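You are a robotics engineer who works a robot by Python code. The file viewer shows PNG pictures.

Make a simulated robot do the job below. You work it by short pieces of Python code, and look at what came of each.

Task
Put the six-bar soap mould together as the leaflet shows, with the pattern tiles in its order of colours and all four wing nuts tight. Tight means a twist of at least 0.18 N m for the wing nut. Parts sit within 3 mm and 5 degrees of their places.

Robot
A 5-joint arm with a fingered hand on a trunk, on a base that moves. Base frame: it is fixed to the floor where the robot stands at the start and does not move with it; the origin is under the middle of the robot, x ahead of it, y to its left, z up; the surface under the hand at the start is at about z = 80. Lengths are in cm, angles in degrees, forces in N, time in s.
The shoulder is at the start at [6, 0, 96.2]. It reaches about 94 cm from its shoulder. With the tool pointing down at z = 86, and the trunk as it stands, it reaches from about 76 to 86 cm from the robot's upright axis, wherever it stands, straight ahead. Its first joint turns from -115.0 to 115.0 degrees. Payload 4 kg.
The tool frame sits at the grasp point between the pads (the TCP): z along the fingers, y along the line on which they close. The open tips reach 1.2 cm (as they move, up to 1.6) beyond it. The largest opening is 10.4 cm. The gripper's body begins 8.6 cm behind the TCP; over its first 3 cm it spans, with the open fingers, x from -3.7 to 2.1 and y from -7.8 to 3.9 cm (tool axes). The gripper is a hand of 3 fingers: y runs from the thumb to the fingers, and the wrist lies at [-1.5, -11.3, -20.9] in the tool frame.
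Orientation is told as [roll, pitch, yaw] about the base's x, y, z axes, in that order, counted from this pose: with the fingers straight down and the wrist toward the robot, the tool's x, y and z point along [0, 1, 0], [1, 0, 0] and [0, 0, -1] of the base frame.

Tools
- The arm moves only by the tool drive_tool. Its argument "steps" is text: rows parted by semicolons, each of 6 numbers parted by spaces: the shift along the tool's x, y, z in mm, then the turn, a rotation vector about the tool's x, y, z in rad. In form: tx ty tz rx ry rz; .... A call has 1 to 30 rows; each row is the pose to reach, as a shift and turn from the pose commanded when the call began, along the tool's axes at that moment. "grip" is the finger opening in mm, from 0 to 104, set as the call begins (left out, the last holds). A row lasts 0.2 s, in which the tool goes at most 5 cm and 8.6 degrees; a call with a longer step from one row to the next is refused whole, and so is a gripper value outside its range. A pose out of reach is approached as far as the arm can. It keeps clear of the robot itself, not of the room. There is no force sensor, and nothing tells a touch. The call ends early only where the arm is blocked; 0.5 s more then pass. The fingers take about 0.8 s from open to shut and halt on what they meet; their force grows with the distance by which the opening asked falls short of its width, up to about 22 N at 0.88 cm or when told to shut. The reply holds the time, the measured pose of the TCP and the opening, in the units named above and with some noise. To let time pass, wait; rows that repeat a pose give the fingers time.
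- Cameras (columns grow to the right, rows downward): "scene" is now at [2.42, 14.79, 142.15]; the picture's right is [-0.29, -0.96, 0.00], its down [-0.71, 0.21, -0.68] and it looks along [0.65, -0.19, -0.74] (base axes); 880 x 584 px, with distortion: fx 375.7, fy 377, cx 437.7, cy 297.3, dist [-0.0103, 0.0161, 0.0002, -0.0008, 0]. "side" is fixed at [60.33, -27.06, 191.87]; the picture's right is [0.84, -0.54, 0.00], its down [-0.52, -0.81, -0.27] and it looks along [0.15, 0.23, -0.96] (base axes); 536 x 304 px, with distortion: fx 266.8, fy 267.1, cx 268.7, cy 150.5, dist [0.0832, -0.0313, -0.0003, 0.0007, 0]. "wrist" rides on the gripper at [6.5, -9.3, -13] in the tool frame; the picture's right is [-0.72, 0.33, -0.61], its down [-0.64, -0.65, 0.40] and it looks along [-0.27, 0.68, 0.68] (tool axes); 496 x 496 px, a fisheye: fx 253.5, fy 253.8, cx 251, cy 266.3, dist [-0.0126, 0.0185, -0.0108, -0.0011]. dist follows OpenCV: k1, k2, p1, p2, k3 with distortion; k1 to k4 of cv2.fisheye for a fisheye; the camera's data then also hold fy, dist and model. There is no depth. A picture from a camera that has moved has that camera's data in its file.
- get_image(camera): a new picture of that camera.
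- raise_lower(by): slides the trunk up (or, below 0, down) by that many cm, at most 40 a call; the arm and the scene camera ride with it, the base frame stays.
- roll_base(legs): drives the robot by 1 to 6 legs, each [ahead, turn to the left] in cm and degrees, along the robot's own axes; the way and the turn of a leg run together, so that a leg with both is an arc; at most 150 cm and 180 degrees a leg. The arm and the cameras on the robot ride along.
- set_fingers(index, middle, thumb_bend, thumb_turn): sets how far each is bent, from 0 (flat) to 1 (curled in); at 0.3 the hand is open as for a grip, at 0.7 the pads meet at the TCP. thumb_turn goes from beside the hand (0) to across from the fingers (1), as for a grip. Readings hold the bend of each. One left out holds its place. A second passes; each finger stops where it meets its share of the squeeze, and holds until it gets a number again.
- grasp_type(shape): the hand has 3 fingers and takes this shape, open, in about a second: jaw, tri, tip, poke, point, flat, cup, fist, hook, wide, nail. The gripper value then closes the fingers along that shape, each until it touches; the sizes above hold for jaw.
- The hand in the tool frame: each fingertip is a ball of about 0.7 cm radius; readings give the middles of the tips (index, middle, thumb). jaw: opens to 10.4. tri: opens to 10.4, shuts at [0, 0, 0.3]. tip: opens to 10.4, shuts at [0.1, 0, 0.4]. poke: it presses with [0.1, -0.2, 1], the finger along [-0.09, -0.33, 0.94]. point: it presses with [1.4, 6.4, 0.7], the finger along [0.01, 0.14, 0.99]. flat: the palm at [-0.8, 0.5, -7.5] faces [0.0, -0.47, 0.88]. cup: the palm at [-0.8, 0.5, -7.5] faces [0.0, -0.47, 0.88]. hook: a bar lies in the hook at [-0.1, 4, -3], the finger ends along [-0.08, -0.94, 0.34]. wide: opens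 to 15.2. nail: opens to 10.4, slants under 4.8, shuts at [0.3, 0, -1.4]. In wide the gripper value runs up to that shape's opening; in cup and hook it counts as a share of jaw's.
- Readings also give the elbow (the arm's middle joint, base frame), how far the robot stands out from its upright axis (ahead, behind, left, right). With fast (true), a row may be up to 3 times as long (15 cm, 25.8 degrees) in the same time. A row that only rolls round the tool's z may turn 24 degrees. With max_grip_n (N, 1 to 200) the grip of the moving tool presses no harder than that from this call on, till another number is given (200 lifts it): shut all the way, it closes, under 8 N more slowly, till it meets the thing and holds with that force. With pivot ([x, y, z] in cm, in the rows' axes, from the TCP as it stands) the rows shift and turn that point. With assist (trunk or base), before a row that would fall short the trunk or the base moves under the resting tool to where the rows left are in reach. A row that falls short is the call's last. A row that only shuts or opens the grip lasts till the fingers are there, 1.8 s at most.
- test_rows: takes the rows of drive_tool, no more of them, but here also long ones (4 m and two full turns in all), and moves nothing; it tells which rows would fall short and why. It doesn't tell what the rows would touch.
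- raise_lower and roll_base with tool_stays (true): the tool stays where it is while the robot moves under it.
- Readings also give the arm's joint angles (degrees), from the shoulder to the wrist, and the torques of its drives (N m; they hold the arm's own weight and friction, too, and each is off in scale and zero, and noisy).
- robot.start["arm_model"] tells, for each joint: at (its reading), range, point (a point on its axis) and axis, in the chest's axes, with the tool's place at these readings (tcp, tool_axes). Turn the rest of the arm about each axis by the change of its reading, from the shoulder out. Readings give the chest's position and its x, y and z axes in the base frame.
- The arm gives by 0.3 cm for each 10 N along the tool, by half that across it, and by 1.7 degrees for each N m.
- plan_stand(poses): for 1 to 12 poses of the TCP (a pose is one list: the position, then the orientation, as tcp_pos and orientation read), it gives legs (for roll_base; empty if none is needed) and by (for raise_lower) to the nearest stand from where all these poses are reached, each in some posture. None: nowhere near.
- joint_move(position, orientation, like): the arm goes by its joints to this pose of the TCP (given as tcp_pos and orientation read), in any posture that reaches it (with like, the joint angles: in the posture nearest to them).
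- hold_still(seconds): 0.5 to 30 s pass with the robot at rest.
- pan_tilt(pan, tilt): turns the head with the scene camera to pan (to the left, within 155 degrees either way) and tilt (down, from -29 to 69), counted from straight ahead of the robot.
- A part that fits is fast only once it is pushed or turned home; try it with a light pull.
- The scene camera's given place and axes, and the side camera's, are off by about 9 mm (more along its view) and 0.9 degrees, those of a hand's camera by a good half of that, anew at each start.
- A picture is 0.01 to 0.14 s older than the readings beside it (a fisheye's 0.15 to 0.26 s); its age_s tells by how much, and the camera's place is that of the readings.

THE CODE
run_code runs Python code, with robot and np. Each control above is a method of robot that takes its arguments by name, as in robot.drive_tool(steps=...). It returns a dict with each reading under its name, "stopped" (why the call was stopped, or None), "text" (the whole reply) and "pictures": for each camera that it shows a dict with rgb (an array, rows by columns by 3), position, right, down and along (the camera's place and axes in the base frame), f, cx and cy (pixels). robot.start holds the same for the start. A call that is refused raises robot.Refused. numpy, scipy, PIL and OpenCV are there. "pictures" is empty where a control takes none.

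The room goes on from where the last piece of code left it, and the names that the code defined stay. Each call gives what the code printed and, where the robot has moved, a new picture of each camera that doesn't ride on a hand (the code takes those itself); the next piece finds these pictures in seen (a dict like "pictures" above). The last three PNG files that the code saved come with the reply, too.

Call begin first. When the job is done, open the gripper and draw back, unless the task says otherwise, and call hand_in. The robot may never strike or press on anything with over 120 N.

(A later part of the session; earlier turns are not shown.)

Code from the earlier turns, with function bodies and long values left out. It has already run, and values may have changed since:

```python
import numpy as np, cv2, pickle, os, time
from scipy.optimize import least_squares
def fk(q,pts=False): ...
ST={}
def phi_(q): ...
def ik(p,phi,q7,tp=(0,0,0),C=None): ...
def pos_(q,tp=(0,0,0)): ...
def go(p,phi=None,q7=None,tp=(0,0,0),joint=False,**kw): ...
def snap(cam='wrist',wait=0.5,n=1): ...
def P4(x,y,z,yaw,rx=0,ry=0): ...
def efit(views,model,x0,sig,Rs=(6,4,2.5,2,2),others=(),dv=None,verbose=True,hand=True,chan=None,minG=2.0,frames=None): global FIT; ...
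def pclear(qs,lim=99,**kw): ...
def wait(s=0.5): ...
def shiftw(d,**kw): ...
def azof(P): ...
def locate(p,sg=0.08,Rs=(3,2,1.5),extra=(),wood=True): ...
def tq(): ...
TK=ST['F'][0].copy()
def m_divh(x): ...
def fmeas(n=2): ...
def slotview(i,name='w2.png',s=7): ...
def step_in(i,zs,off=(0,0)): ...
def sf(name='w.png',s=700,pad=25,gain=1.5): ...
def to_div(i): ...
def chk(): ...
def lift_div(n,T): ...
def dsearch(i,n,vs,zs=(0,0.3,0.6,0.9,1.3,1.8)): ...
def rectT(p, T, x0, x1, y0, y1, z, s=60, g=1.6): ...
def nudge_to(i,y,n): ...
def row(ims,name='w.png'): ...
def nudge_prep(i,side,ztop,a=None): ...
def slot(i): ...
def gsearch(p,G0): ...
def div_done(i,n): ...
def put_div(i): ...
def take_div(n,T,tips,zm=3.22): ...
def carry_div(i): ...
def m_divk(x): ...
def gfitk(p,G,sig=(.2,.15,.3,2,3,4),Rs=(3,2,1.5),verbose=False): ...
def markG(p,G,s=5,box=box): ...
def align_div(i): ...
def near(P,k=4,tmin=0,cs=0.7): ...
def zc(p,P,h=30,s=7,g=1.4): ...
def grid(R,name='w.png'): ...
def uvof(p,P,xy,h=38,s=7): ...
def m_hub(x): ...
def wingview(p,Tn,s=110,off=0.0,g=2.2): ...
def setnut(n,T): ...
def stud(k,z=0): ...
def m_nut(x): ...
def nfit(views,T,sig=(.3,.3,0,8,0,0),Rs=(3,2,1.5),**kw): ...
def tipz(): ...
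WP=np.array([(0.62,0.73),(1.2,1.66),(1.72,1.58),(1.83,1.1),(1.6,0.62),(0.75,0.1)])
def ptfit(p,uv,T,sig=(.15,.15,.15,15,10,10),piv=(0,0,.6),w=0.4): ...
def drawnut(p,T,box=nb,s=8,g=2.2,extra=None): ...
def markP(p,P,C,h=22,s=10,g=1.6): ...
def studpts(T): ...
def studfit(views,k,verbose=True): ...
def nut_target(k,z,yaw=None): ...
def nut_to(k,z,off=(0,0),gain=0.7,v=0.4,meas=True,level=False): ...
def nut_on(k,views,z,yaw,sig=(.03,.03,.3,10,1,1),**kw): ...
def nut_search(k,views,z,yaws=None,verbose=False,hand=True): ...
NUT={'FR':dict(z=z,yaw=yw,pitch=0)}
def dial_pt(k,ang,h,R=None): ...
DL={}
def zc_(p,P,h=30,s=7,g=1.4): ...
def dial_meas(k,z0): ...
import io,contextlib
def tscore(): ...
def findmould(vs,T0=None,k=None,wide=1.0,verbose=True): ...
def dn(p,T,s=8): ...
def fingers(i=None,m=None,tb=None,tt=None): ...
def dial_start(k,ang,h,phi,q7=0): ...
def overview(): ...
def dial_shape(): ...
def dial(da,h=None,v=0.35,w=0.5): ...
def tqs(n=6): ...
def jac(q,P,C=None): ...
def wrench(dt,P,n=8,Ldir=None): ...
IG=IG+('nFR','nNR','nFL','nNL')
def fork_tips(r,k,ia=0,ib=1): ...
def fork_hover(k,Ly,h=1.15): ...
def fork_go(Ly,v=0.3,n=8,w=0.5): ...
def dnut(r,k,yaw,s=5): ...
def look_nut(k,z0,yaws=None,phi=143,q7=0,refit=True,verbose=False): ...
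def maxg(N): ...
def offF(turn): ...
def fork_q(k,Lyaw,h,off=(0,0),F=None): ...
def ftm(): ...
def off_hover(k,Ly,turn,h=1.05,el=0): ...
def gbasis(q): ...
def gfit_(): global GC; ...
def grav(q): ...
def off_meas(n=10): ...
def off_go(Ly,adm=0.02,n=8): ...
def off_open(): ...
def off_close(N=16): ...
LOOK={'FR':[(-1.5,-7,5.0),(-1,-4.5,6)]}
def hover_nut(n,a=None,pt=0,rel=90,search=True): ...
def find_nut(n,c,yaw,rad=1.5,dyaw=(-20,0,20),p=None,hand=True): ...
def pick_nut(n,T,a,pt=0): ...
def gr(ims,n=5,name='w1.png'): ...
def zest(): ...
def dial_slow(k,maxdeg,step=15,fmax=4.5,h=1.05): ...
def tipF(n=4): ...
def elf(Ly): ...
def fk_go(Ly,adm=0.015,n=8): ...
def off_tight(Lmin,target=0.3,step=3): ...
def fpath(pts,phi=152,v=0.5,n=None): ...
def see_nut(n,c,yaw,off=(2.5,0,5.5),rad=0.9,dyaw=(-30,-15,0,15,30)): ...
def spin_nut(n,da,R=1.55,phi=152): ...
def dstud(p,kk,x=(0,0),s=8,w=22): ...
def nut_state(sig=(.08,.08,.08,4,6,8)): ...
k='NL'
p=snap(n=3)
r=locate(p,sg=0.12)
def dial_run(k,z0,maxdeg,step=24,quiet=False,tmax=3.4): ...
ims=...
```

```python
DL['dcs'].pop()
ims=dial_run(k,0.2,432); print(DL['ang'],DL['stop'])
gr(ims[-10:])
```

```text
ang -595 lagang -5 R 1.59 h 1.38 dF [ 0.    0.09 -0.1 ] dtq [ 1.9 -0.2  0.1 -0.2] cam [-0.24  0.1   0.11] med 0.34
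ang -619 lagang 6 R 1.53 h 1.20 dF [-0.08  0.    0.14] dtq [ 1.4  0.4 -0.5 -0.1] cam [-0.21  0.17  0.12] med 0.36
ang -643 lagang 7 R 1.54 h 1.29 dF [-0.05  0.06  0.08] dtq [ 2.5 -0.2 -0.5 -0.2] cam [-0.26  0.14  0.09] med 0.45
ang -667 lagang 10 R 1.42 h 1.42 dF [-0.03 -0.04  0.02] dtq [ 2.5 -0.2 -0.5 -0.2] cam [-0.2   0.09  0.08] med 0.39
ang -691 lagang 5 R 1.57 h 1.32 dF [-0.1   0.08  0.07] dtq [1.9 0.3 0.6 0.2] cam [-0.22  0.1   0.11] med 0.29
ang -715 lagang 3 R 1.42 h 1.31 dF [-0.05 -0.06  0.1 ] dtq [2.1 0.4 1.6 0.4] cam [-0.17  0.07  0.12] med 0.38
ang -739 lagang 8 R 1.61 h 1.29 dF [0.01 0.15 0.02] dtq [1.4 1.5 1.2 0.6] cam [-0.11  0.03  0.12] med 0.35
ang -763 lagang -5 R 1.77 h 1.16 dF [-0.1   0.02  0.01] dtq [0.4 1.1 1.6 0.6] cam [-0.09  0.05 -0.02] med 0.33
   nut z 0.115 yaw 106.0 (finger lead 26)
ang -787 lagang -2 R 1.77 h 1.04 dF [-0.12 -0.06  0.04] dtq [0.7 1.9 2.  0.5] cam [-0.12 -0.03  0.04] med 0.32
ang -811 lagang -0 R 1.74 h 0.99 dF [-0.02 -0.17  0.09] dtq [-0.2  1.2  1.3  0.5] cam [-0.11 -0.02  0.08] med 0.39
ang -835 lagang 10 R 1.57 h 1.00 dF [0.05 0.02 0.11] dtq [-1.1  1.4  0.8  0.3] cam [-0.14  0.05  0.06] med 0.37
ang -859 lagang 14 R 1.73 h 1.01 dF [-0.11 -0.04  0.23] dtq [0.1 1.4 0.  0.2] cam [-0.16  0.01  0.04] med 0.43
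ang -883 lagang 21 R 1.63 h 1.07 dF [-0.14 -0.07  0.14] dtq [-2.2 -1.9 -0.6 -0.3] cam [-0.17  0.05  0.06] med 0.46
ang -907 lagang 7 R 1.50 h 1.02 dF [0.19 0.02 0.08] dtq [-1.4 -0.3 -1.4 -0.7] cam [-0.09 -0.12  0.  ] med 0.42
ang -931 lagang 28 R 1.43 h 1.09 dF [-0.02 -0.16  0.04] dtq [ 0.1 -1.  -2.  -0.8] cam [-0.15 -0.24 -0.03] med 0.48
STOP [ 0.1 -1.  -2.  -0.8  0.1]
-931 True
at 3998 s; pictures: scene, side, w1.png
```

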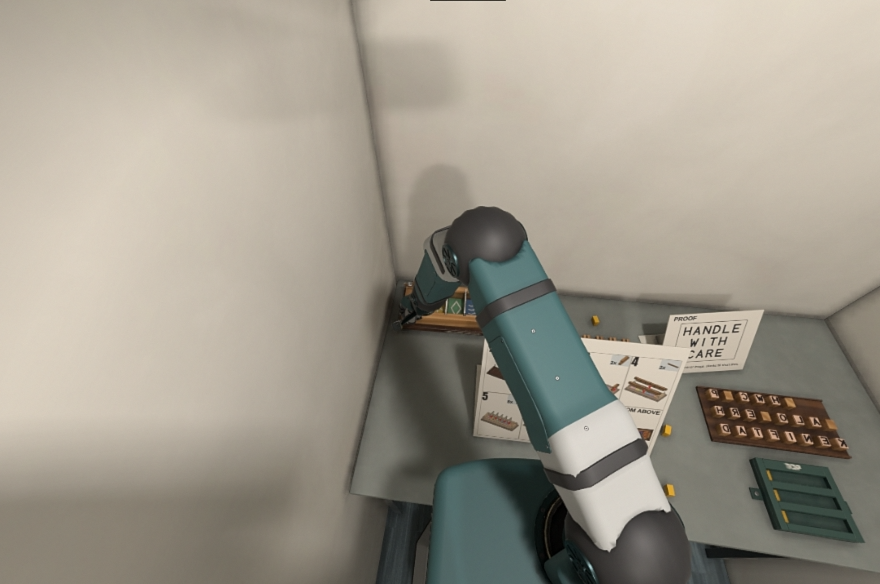

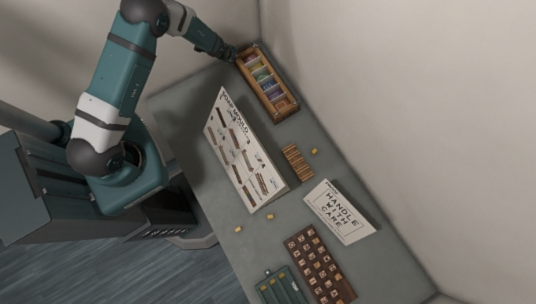

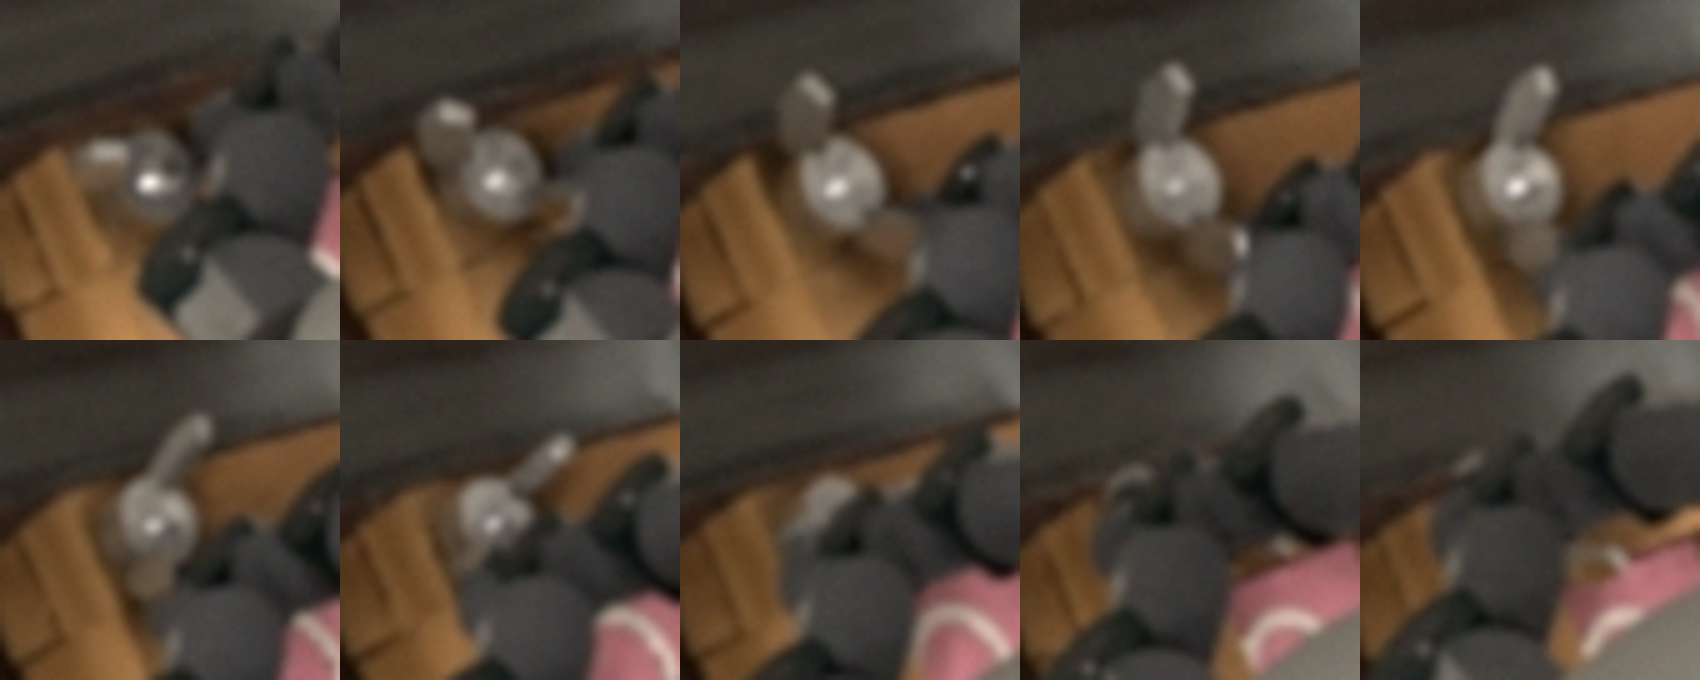

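```python
DL['dcs'].pop(); DL['b']=np.array([-0.16,0.04,0.04])
def dial_slow(k,maxdeg,step=15,fmax=4.5,h=1.05):
    a0=DL['ang']; ims=[]
    while a0-DL['ang']<maxdeg:
        with contextlib.redirect_stdout(io.StringIO()) as f: ims.append(dial(step,h=h))
        al=DL['al']; DL['al']=min(al,12); F=tipF(3); s=f.getvalue().strip(); print(s[:s.index('dF')],s[s.index('cam'):],'F',F.round(1))
        if F[0]>fmax or al>36 or DL['R']>2.25 or np.hypot(*F[:2])>fmax+1.5: DL['stop']=True; break
    else: DL['stop']=False
    return ims
ims=dial_slow(k,420,fmax=4.6,h=1.1); print(DL['ang'],DL['stop']); gr(ims[-10:])
```

```text
ang -946 lagang -14 R 1.60 h 1.15  cam [-0.19  0.1   0.14] med 0.41 F [ 0.7 -2.4 -0.5]
ang -961 lagang 1 R 1.49 h 1.08  cam [-0.16  0.06  0.14] med 0.35 F [ 2.8 -1.9 -1.8]
ang -976 lagang -5 R 1.52 h 1.09  cam [-0.21  0.13  0.16] med 0.42 F [ 2.1 -2.3  0.5]
ang -991 lagang 4 R 1.49 h 1.01  cam [-0.16  0.07  0.09] med 0.34 F [ 2.4 -3.   0.2]
ang -1006 lagang 9 R 1.60 h 1.08  cam [-0.14  0.07  0.16] med 0.40 F [ 3.3 -1.8 -0.4]
ang -1021 lagang 7 R 1.56 h 1.04  cam [-0.17  0.09  0.16] med 0.38 F [ 3.7 -1.   0. ]
ang -1036 lagang 5 R 1.61 h 1.08  cam [-0.2   0.12  0.16] med 0.36 F [ 3.1 -1.8 -0.7]
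ang -1051 lagang 2 R 1.27 h 1.06  cam [-0.15  0.07  0.16] med 0.40 F [ 3.5 -1.  -0.5]
ang -1066 lagang 2 R 1.45 h 1.10  cam [-0.22  0.06  0.11] med 0.40 F [ 3.8 -0.1  0.2]
ang -1081 lagang 4 R 1.46 h 1.15  cam [-0.18  0.09  0.16] med 0.34 F [ 3.1 -0.6 -0.3]
ang -1096 lagang -1 R 1.83 h 0.98  cam [-0.14 -0.03  0.1 ] med 0.44 F [ 3.   0.2 -0.6]
ang -1111 lagang -1 R 1.87 h 0.78  cam [-0.04 -0.02  0.04] med 0.32 F [ 3.3 -0.8  0.8]
ang -1126 lagang -9 R 1.98 h 1.06  cam [-0.12 -0.03  0.05] med 0.34 F [ 0.1 -0.8 -1.8]
ang -1141 lagang -5 R 2.04 h 1.31  cam [-0.12 -0.02 -0.  ] med 0.34 F [-0.2 -3.5 -1. ]
ang -1156 lagang 4 R 2.14 h 1.13  cam [-0.15 -0.06  0.07] med 0.44 F [ 1.5 -4.5 -2.5]
ang -1171 lagang 17 R 2.01 h 1.21  cam [-0.07 -0.03  0.09] med 0.50 F [ 3.9 -3.8 -2.6]
ang -1186 lagang 16 R 2.12 h 1.17  cam [-0.16 -0.01  0.1 ] med 0.38 F [ 5.1 -2.7 -1.8]
-1186 True
at 4045 s; pictures: scene, side, w1.png
```

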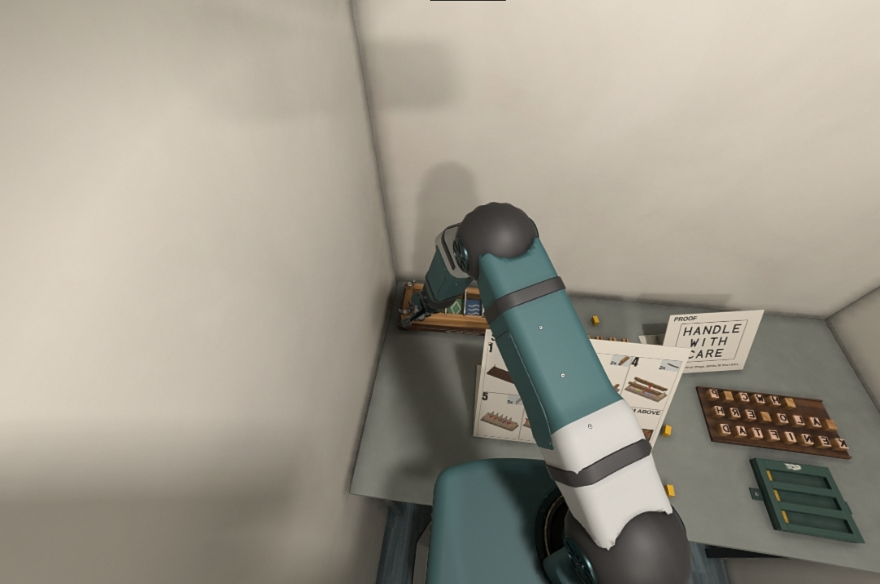

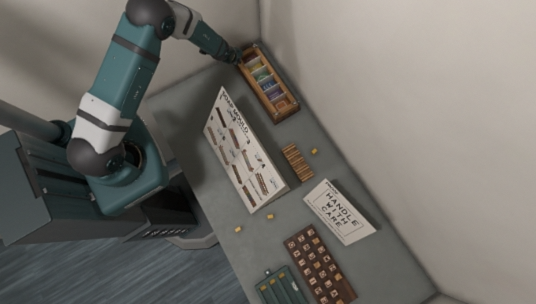

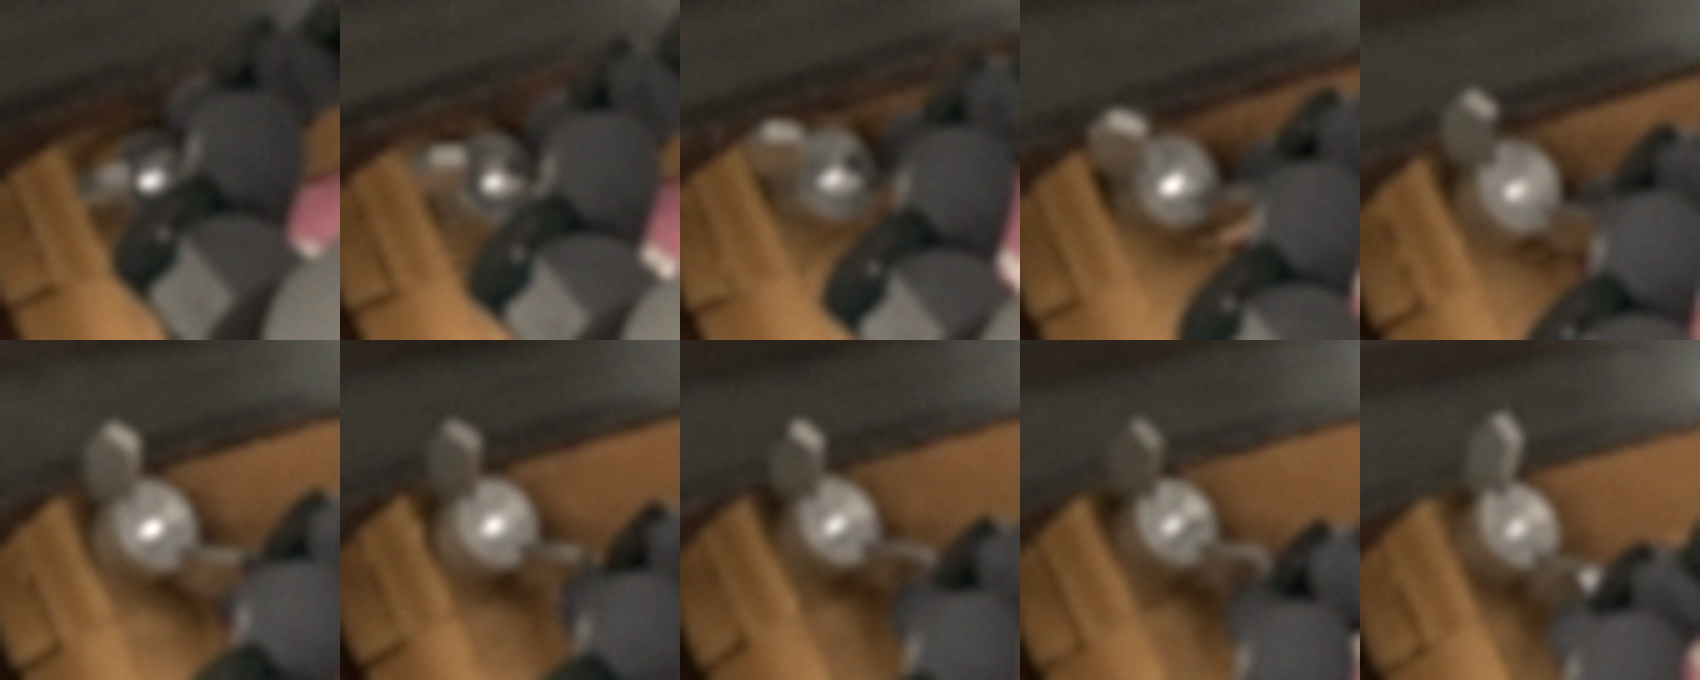

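```python
def dial_out():
    k=DL['k']; a=DL['ang']+DL['al']+10; R=max(DL['R'],1.5)+(0.2 if DL['R']>1.8 else 0)
    go(dial_pt(k,a,DL['h'],R)-DL['b'],DL['phi'],DL['q7'],ST['F'][0].copy(),v=0.4,ign=IG); shiftw([0,0,3.8],v=0.8,ign=IG)
DL['al']=16; dial_out()
LOOK['NL']=[(-2,-7,6.5),(-1.5,-5,7.5)]
go(stud(k)[:3,3]+[0,-2,8],152,0,ST['F'][0].copy(),v=1.5)
z,y=look_nut(k,0.05,phi=148)
```

```text
mould moved [ 0.01 -0.   -0.08] now [91.52 27.01  0.04] score 307 med 0.23
nut z 0.034 yaw 95.3 (to mould 95.3)
at 4054 s; pictures: scene, side, w2.png
```

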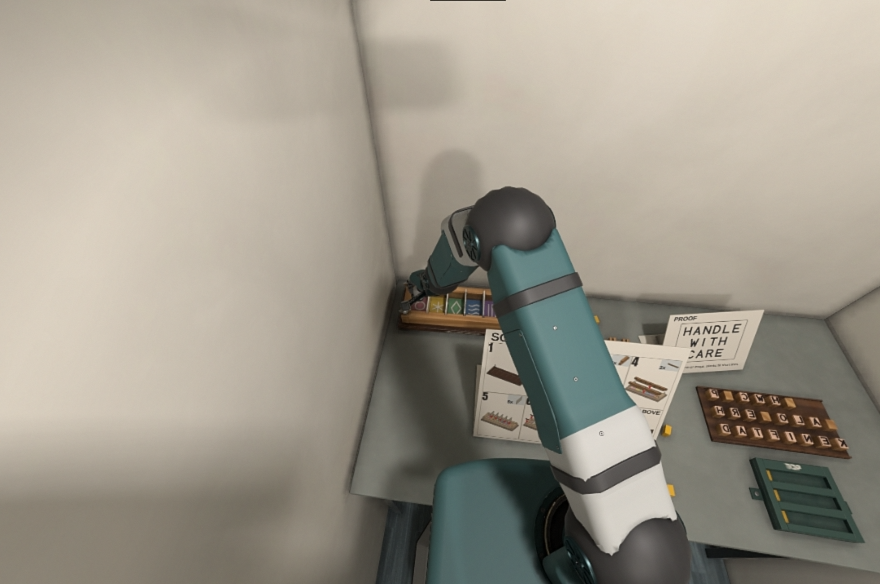

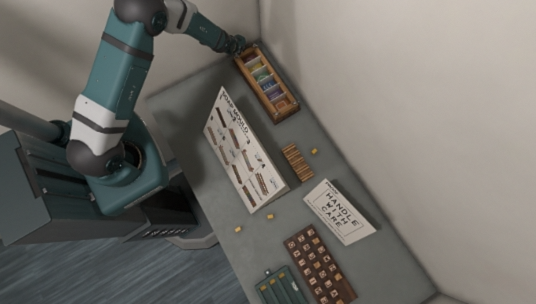

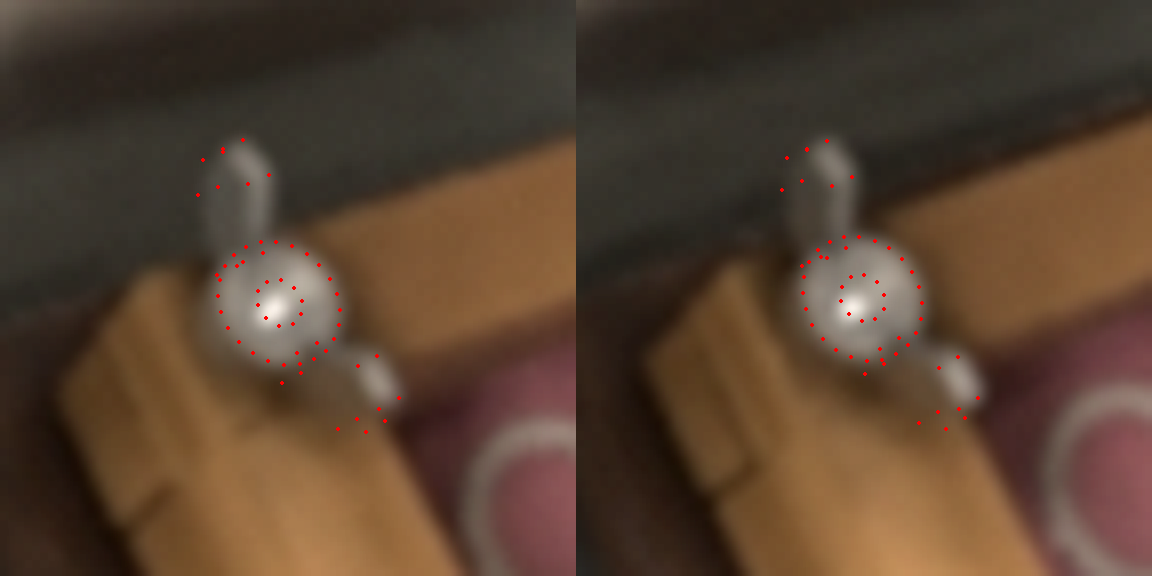

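```python
print(WP, azof(stud(k)[:3,3]))
Fs=ST['F'].copy()
def fork_pose(k,Ly,h,F,phi):
    tm=(F[0]+F[1])/2; L=(F[0]-F[1])/np.linalg.norm(F[0]-F[1]); P=stud(k,h)[:3,3]
    def f(x):
        q=ik(P,phi,x[0],tm); d=(ST['C0']@fk(q))[:3,:3]@L; return [(np.degrees(np.arctan2(d[1],d[0]))-Ly+180)%360-180]
    s=least_squares(f,[0.]); q=ik(P,phi,s.x[0],tm); R=(ST['C0']@fk(q))[:3,:3]; return q,(R@(F[0]-F[1]))[2],R[:,2]
try:
  for name,M in (('m.27',(-1.1,6.3,0.3)),('m.34',(-1.1,5.35,0.45)),('m.2',(-1.1,7.2,-0.15))):
    F=Fs.copy(); F[0]=(1.42,6.25,0); F[1]=M; ST['F']=F
    for phi in (156,164,170):
        o=[]
        for Ly in (146,130,110,92):
            q,dz,z=fork_pose(k,Ly,1.25,F,phi); c=pclear([q],4); o.append('%d: q7 %.0f dz %.2f left %s'%(Ly,q[4],dz,c.get('left')))
        print(name,phi,' | '.join(o))
finally: ST['F']=Fs
```

```text
[[0.62 0.73]
 [1.2  1.66]
 [1.72 1.58]
 [1.83 1.1 ]
 [1.6  0.62]
 [0.75 0.1 ]] 32.62703859056148
m.27 156 146: q7 -28 dz -0.19 left 3.85 | 130: q7 -10 dz 0.12 left 3.98 | 110: q7 12 dz 0.51 left None | 92: q7 31 dz 0.83 left 2.34
m.27 164 146: q7 -28 dz -0.03 left 3.58 | 130: q7 -11 dz 0.17 left 3.7 | 110: q7 10 dz 0.42 left 2.85 | 92: q7 29 dz 0.63 left 1.02
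m.27 170 146: q7 -28 dz 0.08 left 3.38 | 130: q7 -11 dz 0.20 left 3.49 | 110: q7 9 dz 0.36 left 1.85 | 92: q7 28 dz 0.49 left -0.03
m.34 156 146: q7 -50 dz -0.69 left 3.47 | 130: q7 -33 dz -0.39 left 3.43 | 110: q7 -11 dz 0.03 left 3.65 | 92: q7 9 dz 0.38 left None
m.34 164 146: q7 -48 dz -0.51 left 3.24 | 130: q7 -32 dz -0.31 left 3.18 | 110: q7 -11 dz -0.04 left 3.38 | 92: q7 8 dz 0.19 left 2.92
m.34 170 146: q7 -47 dz -0.39 left 3.05 | 130: q7 -31 dz -0.26 left 2.99 | 110: q7 -11 dz -0.09 left 3.19 | 92: q7 8 dz 0.05 left 1.86
m.2 156 146: q7 -5 dz -0.01 left None | 130: q7 14 dz 0.32 left None | 110: q7 36 dz 0.74 left 2.03 | 92: q7 56 dz 1.07 left 1.09
m.2 164 146: q7 -5 dz 0.14 left None | 130: q7 13 dz 0.36 left 2.79 | 110: q7 34 dz 0.63 left 0.69 | 92: q7 53 dz 0.85 left -0.43
m.2 170 146: q7 -5 dz 0.26 left 3.87 | 130: q7 12 dz 0.39 left 1.79 | 110: q7 33 dz 0.56 left -0.37 | 92: q7 51 dz 0.70 left -1.6
at 4054 s; pictures: none, as the robot has not moved
```

```python
fork_q0=fork_q
def fork_q(k,Lyaw,h,off=(0,0),F=None):
    if DL.get('pf') is None: return fork_q0(k,Lyaw,h,off,F)
    F=DL['FF'] if F is None else F; tm=(F[0]+F[1])/2; L=F[0]-F[1]; P=stud(k,h)[:3,3]+np.r_[off,0]; phi=DL['pf'](Lyaw)
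    def f(x):
        q=ik(P,phi,x[0],tm); d=(ST['C0']@fk(q))[:3,:3]@L; return [(np.degrees(np.arctan2(d[1],d[0]))-Lyaw+180)%360-180]
    s=least_squares(f,[0.]); assert s.cost<1e-6; return ik(P,phi,s.x[0],tm)
def set_fork(m):
    fingers(None,m)
    for i in range(8):
        F0=ST['F'].copy(); wait(1.0)
        if np.abs(ST['F']-F0).max()<0.02 and abs(ST['r']['bend'][1]-m)<0.025: break
    F=ST['F']; d=F[0]-F[1]; print('fork',F.ravel(),ST['r']['bend'],'dist %.2f beta %.0f'%(np.linalg.norm(d),np.degrees(np.arctan2(d[0],d[1])))); DL.update(ij=(0,1),FF=F.copy())
def fork_table(k,Lys,h):
    for Ly in Lys:
        q=fork_q(k,Ly,h); R=(ST['C0']@fk(q))[:3,:3]; print(Ly,q.round(0),'phi %.0f dz %.2f'%(phi_(q),(R@(DL['FF'][0]-DL['FF'][1]))[2]),{a:b for a,b in pclear([q],3.5).items() if a not in('n'+k,)})
go(stud(k)[:3,3]+[-1,-4,9],155,0,TK,v=1.5)
set_fork(0.31); DL['pf']=lambda Ly:165
fork_table(k,(146,136,120,105,92),1.3)
```

```text
fork [ 1.42  6.27 -0.02 -1.09  5.78  0.39  1.8   3.07 -2.71] [0.28, 0.31, 1.0, 0.61] dist 2.59 beta 79
146 [-31.  65.  80.  20. -40.] phi 165 dz -0.26 {'left': 3.34, 'studs': 0.12, 'endB': 0.64, 'longB': 0.4}
136 [-31.  65.  81.  20. -30.] phi 165 dz -0.15 {'left': 3.33, 'studs': 0.1, 'endB': 0.59, 'longB': 0.46}
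120 [-31.  64.  82.  19. -13.] phi 165 dz 0.04 {'left': 3.46, 'studs': 0.12, 'pink': 3.46, 'endB': 0.57, 'longB': 0.51}
105 [-31.  64.  83.  18.   3.] phi 165 dz 0.23 {'left': 3.45, 'studs': 0.18, 'pink': 3.41, 'endB': 0.64, 'longB': 0.42}
92 [-31.  64.  84.  17.  16.] phi 165 dz 0.37 {'left': 1.95, 'studs': 0.21, 'pink': 3.41, 'endB': 0.78, 'longB': 0.35}
at 4061 s; pictures: scene, side
```

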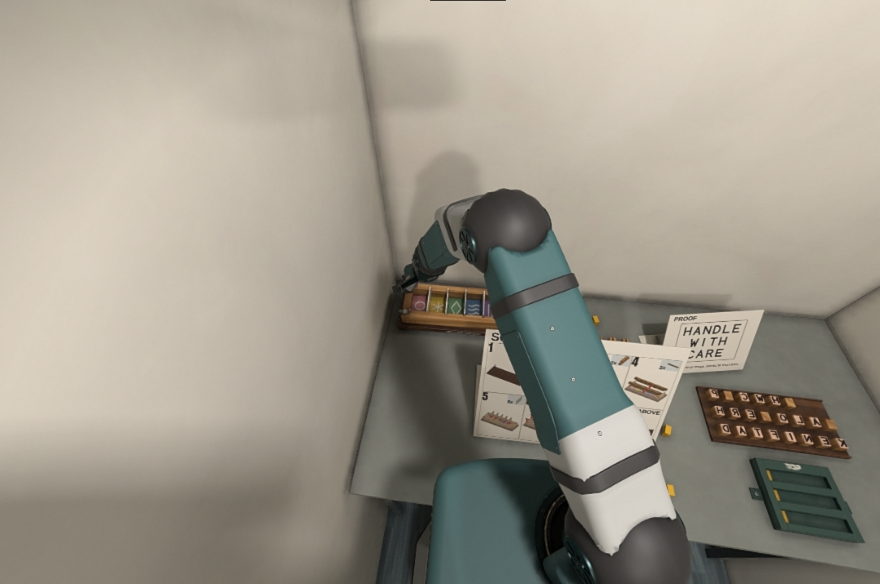

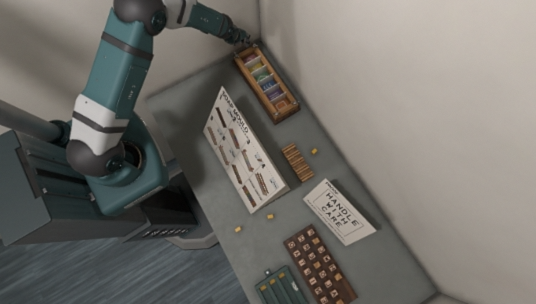

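```python
def fork_hover2(k,Ly,h):
    DL.update(k=k,Ly=Ly,h=h,off=np.zeros(2),dh=0.0,FF=ST['F'].copy())
    q=fork_q(k,Ly,h); tm=ftm(); P=pos_(q,tm); go(P+[0,0,4.2],phi_(q),q[4],tm,v=1.5); go(P+[0,0,1.6],phi_(q),q[4],tm,v=0.8,ign=IG); cs=[]
    for i in range(3):
        p=snap(n=2); r=locate(p,sg=0.12); c,a,t=fork_tips(r,k); cs.append(c); print('centre',c.round(2),'L %.1f'%a,'cam',(r['position']-p['position']).round(2),'med %.2f'%np.median(np.abs(FIT['es'][0])))
    c=np.mean(cs,0); assert np.abs(c[:2]).max()<0.45; DL['off']=-c[:2]*0.8; DL['dh']=-(c[2]-h-1.6)*0.6
    go(P+np.r_[DL['off'],1.5+DL['dh']],phi_(q),q[4],tm,v=0.4,ign=IG); DL['t0']=tqs(12).mean(0); DL['q0']=ST['q'].copy()
    return dn(r,P4(*stud(k)[:3,3],NUT[k]['yaw']),s=5)
def fk_go(Ly,adm=0.02,n=6):
    if DL.get('pf') is None: DL['el']=elf(Ly)
    c=pclear([fork_q(DL['k'],Ly,DL['h']+DL['dh'],DL['off'])],2); assert min(c.get(x,9) for x in('leaf','left','back'))>0.9,c
    im=fork_go(Ly,n=n); W=DL['W']; DL['off']=DL['off']-np.clip(W[:2]*adm,-.1,.1); return im
def fk_turn(Lys):
    ims=[]
    for Ly in Lys:
        ims.append(fk_go(Ly))
        if np.abs(DL['W'][:3]).max()>6 or np.abs(ST['F'][:2]-DL['FF'][:2]).max()>0.9: print('STOP'); break
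    return ims
ims=[fork_hover2(k,150,1.3),fk_go(150)]
if abs(DL['W'][2])<3: ims+=fk_turn((142,135,129))
row(ims,'w1.png')
```

```text
centre [-0.1  -0.01  2.9 ] L 150.1 cam [-0.15 -0.    0.01] med 0.27
centre [-0.1 -0.   2.9] L 150.1 cam [-0.16  0.    0.01] med 0.27
centre [-0.1 -0.   2.9] L 150.1 cam [-0.15  0.    0.01] med 0.26
Ly 150 act 150.1 c [-0.01 -0.02  1.28] F [ 1.  -0.7 -1.2] Mz 0.004 (+-0.034) dq7 -0.00 dF [0. 0. 0. 0. 0. 0.] cam [-0.12  0.07]
Ly 142 act 142.3 c [-0.06 -0.08  1.3 ] F [ 1.  -0.7 -0.2] Mz -0.007 (+-0.034) dq7 0.02 dF [0. 0. 0. 0. 0. 0.] cam [-0.09  0.  ]
Ly 135 act 132.9 c [-0.09 -0.13  1.37] F [ 0.2 -0.2 -0. ] Mz 0.035 (+-0.035) dq7 -0.03 dF [ 0.    0.    0.   -0.1  -0.16 -0.03] cam [-0.14  0.06]
Ly 129 act 127.1 c [-0.09 -0.49  1.32] F [ 0.4  1.1 -1.2] Mz -0.029 (+-0.035) dq7 0.04 dF [-0.01 -0.18  0.09 -0.51 -0.34  0.33] cam [-0.11  0.1 ]
at 4093 s; pictures: scene, side, w1.png
```

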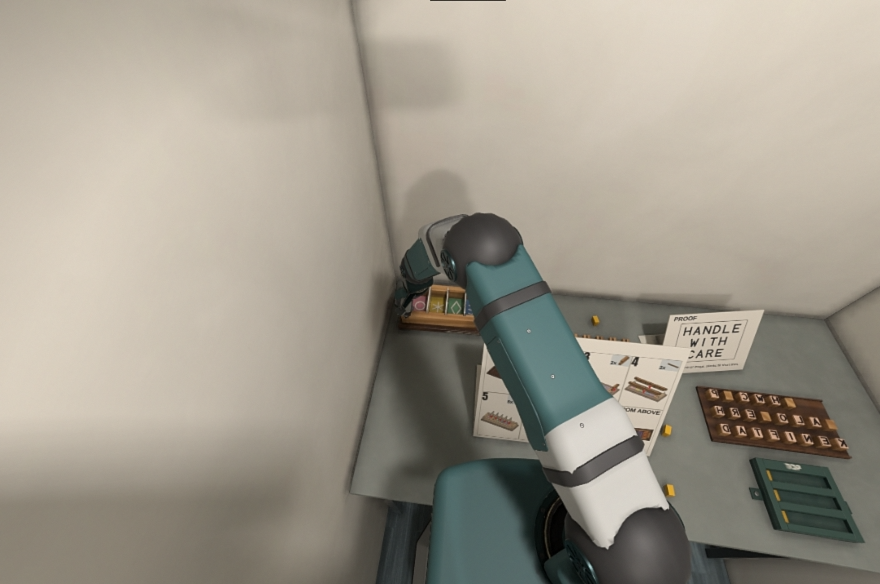

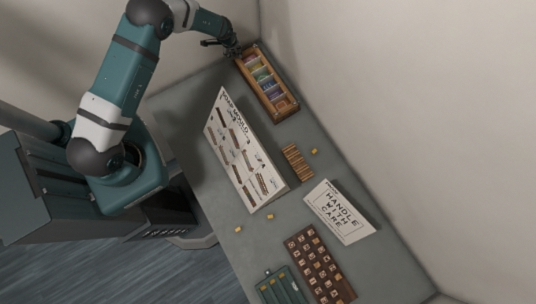

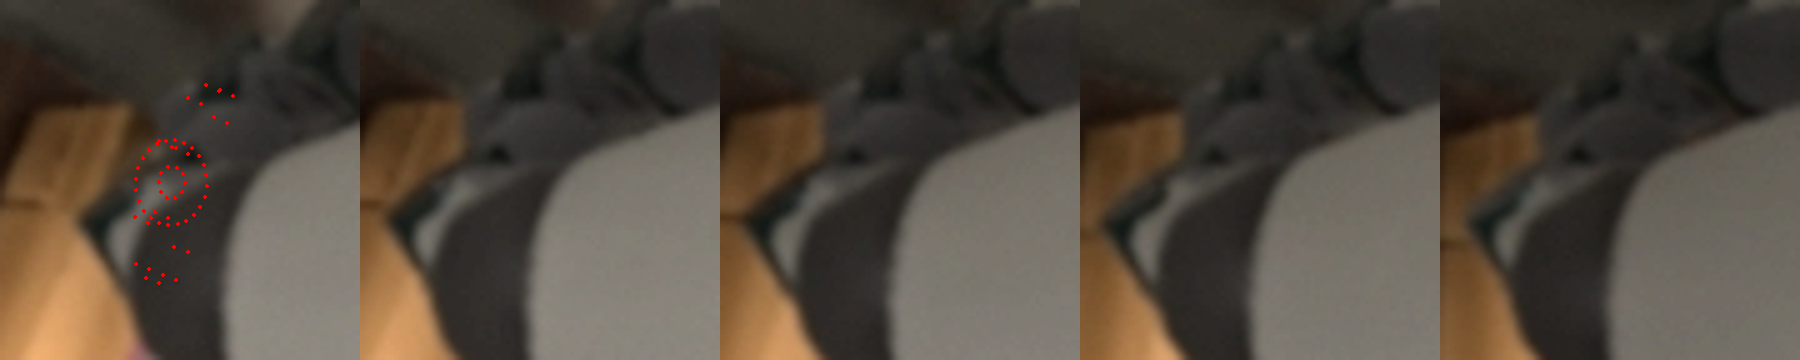

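```python
ims=fk_turn((124,119,114,109,104,99,94)); row(ims[-5:],'w1.png')
```

```text
Ly 124 act 136.3 c [-0.18 -0.11  1.35] F [ 1.1  0.9 -1.5] Mz -0.069 (+-0.037) dq7 0.09 dF [ 0.11 -0.25  0.13  0.18  0.23 -0.13] cam [-0.14 -0.04]
Ly 119 act 129.9 c [-0.32 -0.06  1.4 ] F [-1.1  0.6 -0.7] Mz -0.089 (+-0.036) dq7 0.06 dF [ 0.16 -0.31  0.11  0.26  0.12 -0.12] cam [-0.19  0.01]
Ly 114 act 121.8 c [-0.25 -0.11  1.31] F [-1.6  0.4 -0.8] Mz -0.083 (+-0.036) dq7 0.04 dF [ 0.03 -0.21  0.18 -0.06  0.1   0.05] cam [-0.2  -0.01]
Ly 109 act 115.1 c [-0.2  -0.04  1.27] F [-2.9  1.2 -0.2] Mz -0.121 (+-0.037) dq7 0.06 dF [ 0.   -0.23  0.11 -0.1   0.03  0.09] cam [-0.14  0.09]
Ly 104 act 114.9 c [-0.04  0.04  1.33] F [ 1.5  0.1 -1. ] Mz -0.078 (+-0.038) dq7 0.10 dF [ 0.12 -0.33  0.06 -0.03  0.1  -0.12] cam [-0.01  0.05]
Ly 99 act 116.1 c [-0.24  0.03  1.2 ] F [ 1.8  0.6 -1.7] Mz -0.081 (+-0.038) dq7 0.11 dF [ 0.26 -0.58  0.25  0.08  0.16  0.09] cam [-0.15  0.05]
Ly 94 act 101.5 c [-0.19 -0.28  1.16] F [-1.2  0.3 -0.4] Mz -0.099 (+-0.037) dq7 0.07 dF [ 0.06 -0.39  0.06 -0.16 -0.05  0.1 ] cam [-0.03  0.  ]
at 4142 s; pictures: scene, side, w1.png
```

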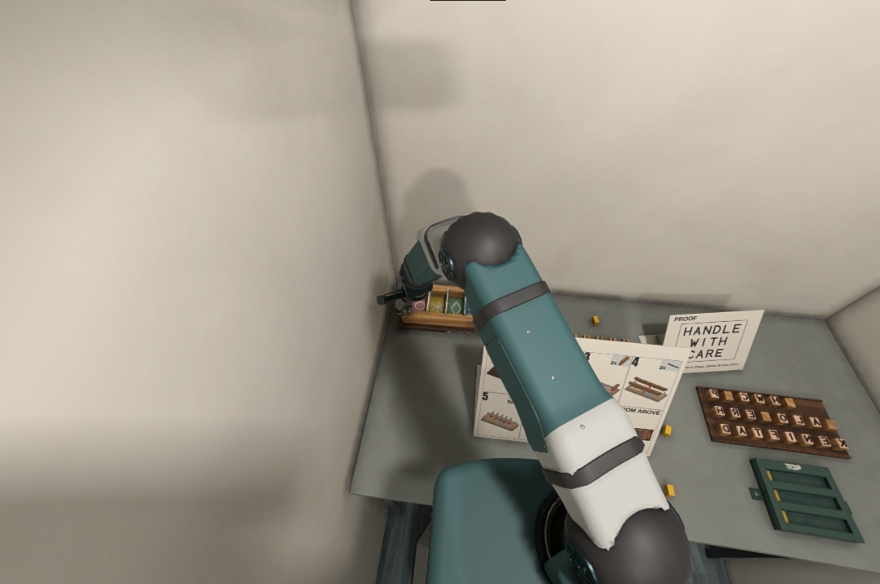

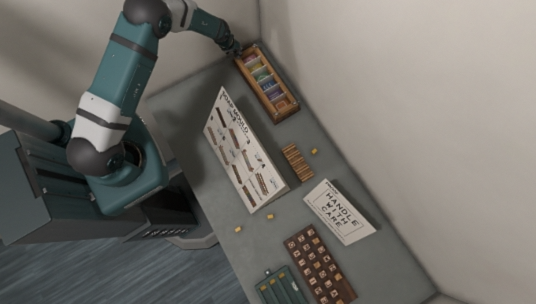

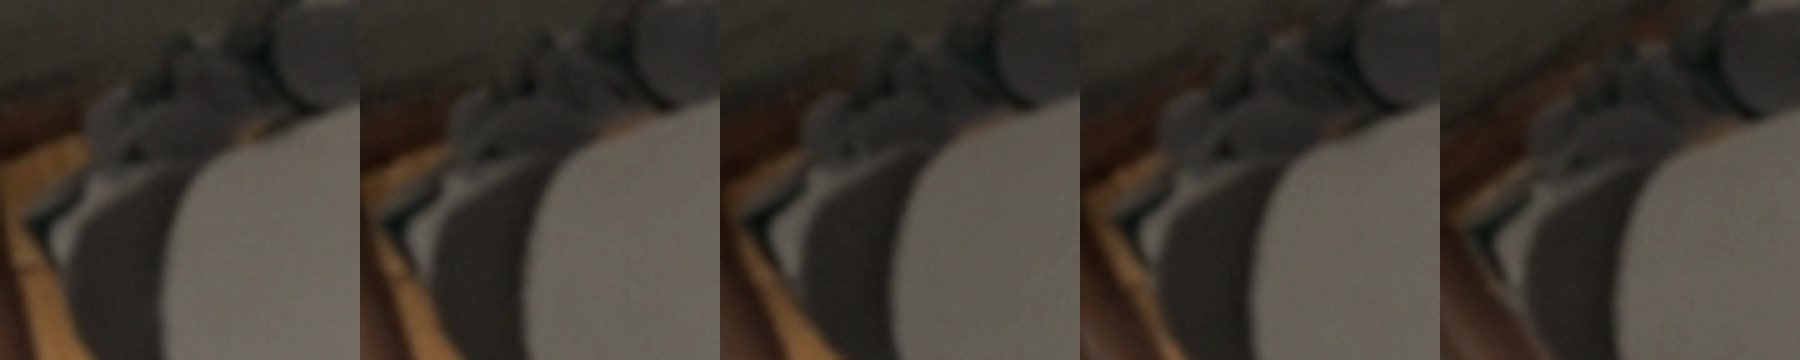

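```python
fk_go(DL['Ly']+20,n=2); shiftw([0,0,3.8],v=0.8,ign=IG)
go(stud(k)[:3,3]+[-1,-5,8.5],152,0,TK,v=1.5)
z,y=look_nut(k,0.03,phi=148)
set_fork(0.42)
for phi in (152,158,164):
    DL['pf']=lambda Ly:phi; fork_table(k,(y+42,y+25,y+5,y-10),1.15)
```

```text
Ly 114 act 117.2 c [-0.05 -0.08  1.4 ] F [ 0.5  0.3 -0.8] Mz 0.013 (+-0.051) dq7 -0.01 dF [-0.07 -0.12 -0.02  0.    0.05 -0.02] cam [-0.15  0.13]
mould moved [ 0.04  0.04 -0.01] now [91.57 27.06  0.03] score 309 med 0.21
nut z 0.029 yaw 67.4 (to mould 67.3)
fork [ 1.35  6.15 -0.04 -1.11  4.37  0.36  1.78  3.08 -2.65] [0.29, 0.42, 1.0, 0.62] dist 3.06 beta 54
109.37600287071736 [-31.  63.  92.  -3. -28.] phi 152 dz -0.53 {'left': 3.18, 'studs': 0.36, 'endB': 0.83, 'longB': 0.22}
92.37600287071736 [-31.  63.  93.  -4.  -9.] phi 152 dz -0.07 {'studs': 0.36, 'endB': 0.87, 'longB': 0.47}
72.37600287071736 [-31.  63.  94.  -5.  14.] phi 152 dz 0.37 {'studs': 0.4, 'pink': 3.45, 'endB': 0.77, 'longB': 0.27}
57.37600287071736 [-32.  63.  94.  -5.  30.] phi 152 dz 0.59 {'left': 2.93, 'studs': 0.37, 'pink': 3.49, 'endB': 0.75, 'longB': 0.16}
109.37600287071736 [-31.  64.  86.   8. -27.] phi 158 dz -0.56 {'left': 3.0, 'studs': 0.36, 'endB': 0.85, 'longB': 0.2}
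92.37600287071736 [-31.  64.  87.   7.  -9.] phi 158 dz -0.22 {'left': 3.33, 'studs': 0.35, 'endB': 0.83, 'longB': 0.4}
72.37600287071736 [-31.  63.  89.   6.  13.] phi 158 dz 0.12 {'left': 3.2, 'studs': 0.39, 'endB': 0.66, 'longB': 0.39}
57.37600287071736 [-32.  63.  89.   5.  29.] phi 158 dz 0.30 {'left': 1.92, 'studs': 0.39, 'endB': 0.61, 'longB': 0.3}
109.37600287071736 [-31.  66.  80.  18. -26.] phi 164 dz -0.61 {'left': 2.83, 'studs': 0.36, 'endB': 0.87, 'longB': 0.18}
92.37600287071736 [-31.  65.  81.  18.  -8.] phi 164 dz -0.36 {'left': 3.15, 'studs': 0.35, 'endB': 0.78, 'longB': 0.33}
72.37600287071736 [-31.  65.  83.  17.  13.] phi 164 dz -0.12 {'left': 2.16, 'studs': 0.38, 'endB': 0.56, 'longB': 0.43}
57.37600287071736 [-32.  65.  84.  16.  29.] phi 164 dz 0.01 {'left': 0.84, 'studs': 0.39, 'endB': 0.47, 'longB': 0.45}
at 4156 s; pictures: scene, side, w2.png
```

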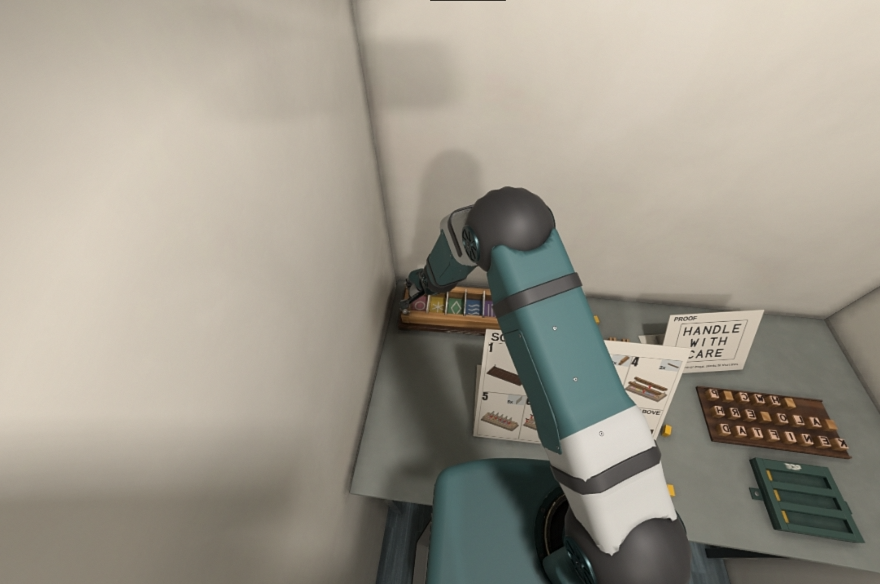

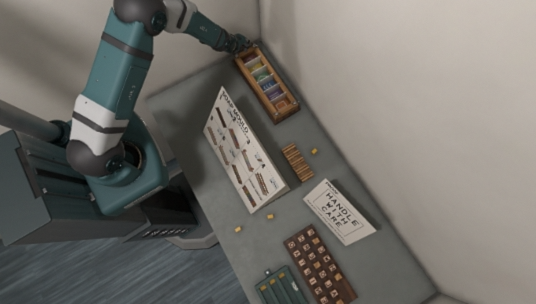

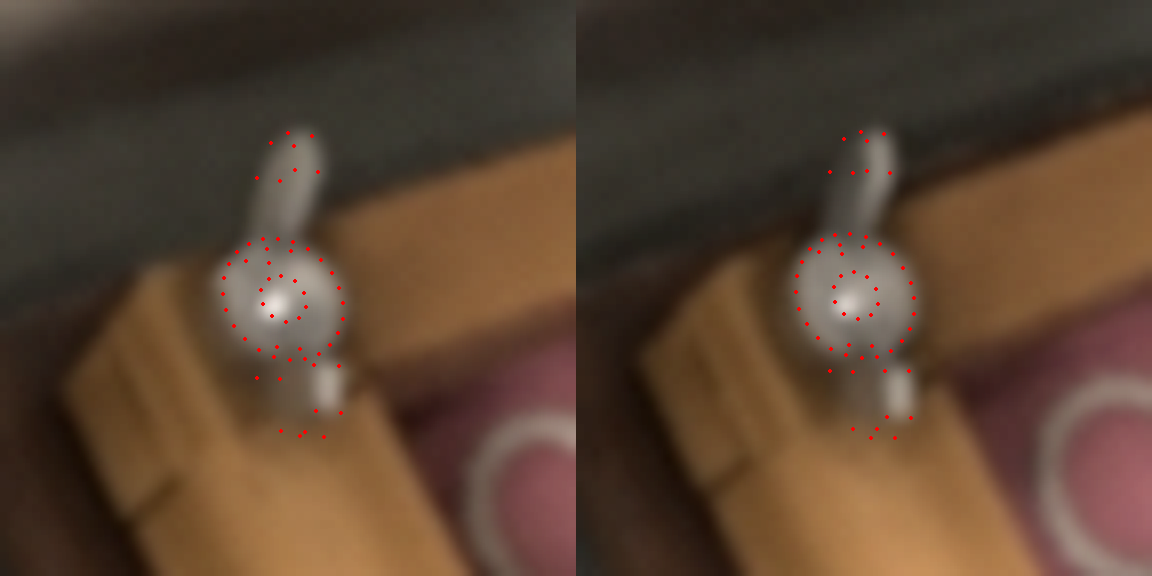

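```python
DL['pf']=lambda Ly:float(np.interp(Ly,[57,72,92],[156,156.5,152]))
ims=[fork_hover2(k,111,1.2),fk_go(111)]
if abs(DL['W'][2])<3: ims+=fk_turn((103,96,90,84,78,72,66,60,55))
row(ims[-5:],'w1.png')
```

```text
centre [-0.09 -0.02  2.85] L 111.0 cam [-0.12  0.1   0.12] med 0.29
centre [-0.09  0.02  2.85] L 111.0 cam [-0.14  0.12  0.15] med 0.28
centre [-0.09  0.01  2.85] L 111.0 cam [-0.14  0.11  0.15] med 0.27
Ly 111 act 110.9 c [ 0.02 -0.01  1.1 ] F [ 0.2 -0.2 -0.1] Mz 0.018 (+-0.046) dq7 -0.02 dF [0. 0. 0. 0. 0. 0.] cam [-0.03  0.1 ]
Ly 103 act 103.3 c [0.   0.09 1.25] F [ 0.  -0.   0.1] Mz 0.027 (+-0.046) dq7 -0.02 dF [0. 0. 0. 0. 0. 0.] cam [-0.11  0.12]
Ly 96 act 95.4 c [-0.05  0.16  1.21] F [ 1.5 -0.5 -0.3] Mz 0.027 (+-0.046) dq7 -0.01 dF [0.16 0.17 0.01 0.   0.   0.  ] cam [-0.16  0.13]
Ly 90 act 95.1 c [-0.14  0.14  1.21] F [ 1.5 -0.4 -0.5] Mz -0.051 (+-0.047) dq7 0.06 dF [ 0.24 -0.17  0.19 -0.03 -0.06 -0.08] cam [-0.16  0.16]
Ly 84 act 82.0 c [-0.29  0.09  1.19] F [0.5 0.3 0.3] Mz -0.103 (+-0.047) dq7 0.10 dF [ 0.24 -0.01 -0.02 -0.08 -0.42  0.08] cam [-0.11  0.2 ]
Ly 78 act 82.7 c [-0.11  0.07  1.11] F [-1.2  0.9 -0.8] Mz -0.130 (+-0.046) dq7 0.09 dF [ 0.11 -0.09  0.09 -0.04  0.15  0.28] cam [-0.08  0.02]
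Ly 72 act 78.1 c [-0.07  0.19  1.12] F [-0.6 -0.1  0.4] Mz -0.154 (+-0.046) dq7 0.13 dF [ 0.14 -0.13  0.14  0.04  0.12 -0.06] cam [-0.02  0.05]
Ly 66 act 73.7 c [-0.14  0.08  1.22] F [-1.6  0.9  1.9] Mz -0.164 (+-0.046) dq7 0.13 dF [ 0.23 -0.23  0.09  0.02  0.06 -0.05] cam [-0.07  0.03]
Ly 60 act 68.6 c [-0.03  0.01  1.26] F [-0.2  0.3 -1.2] Mz -0.156 (+-0.046) dq7 0.13 dF [ 0.23 -0.09  0.05  0.    0.23 -0.17] cam [-0.03 -0.02]
Ly 55 act 61.4 c [-0.05  0.09  1.13] F [ 0.4 -1.2 -1.5] Mz -0.090 (+-0.045) dq7 0.09 dF [ 0.28 -0.24  0.12  0.08  0.05  0.15] cam [-0.02  0.05]
at 4225 s; pictures: scene, side, w1.png
```

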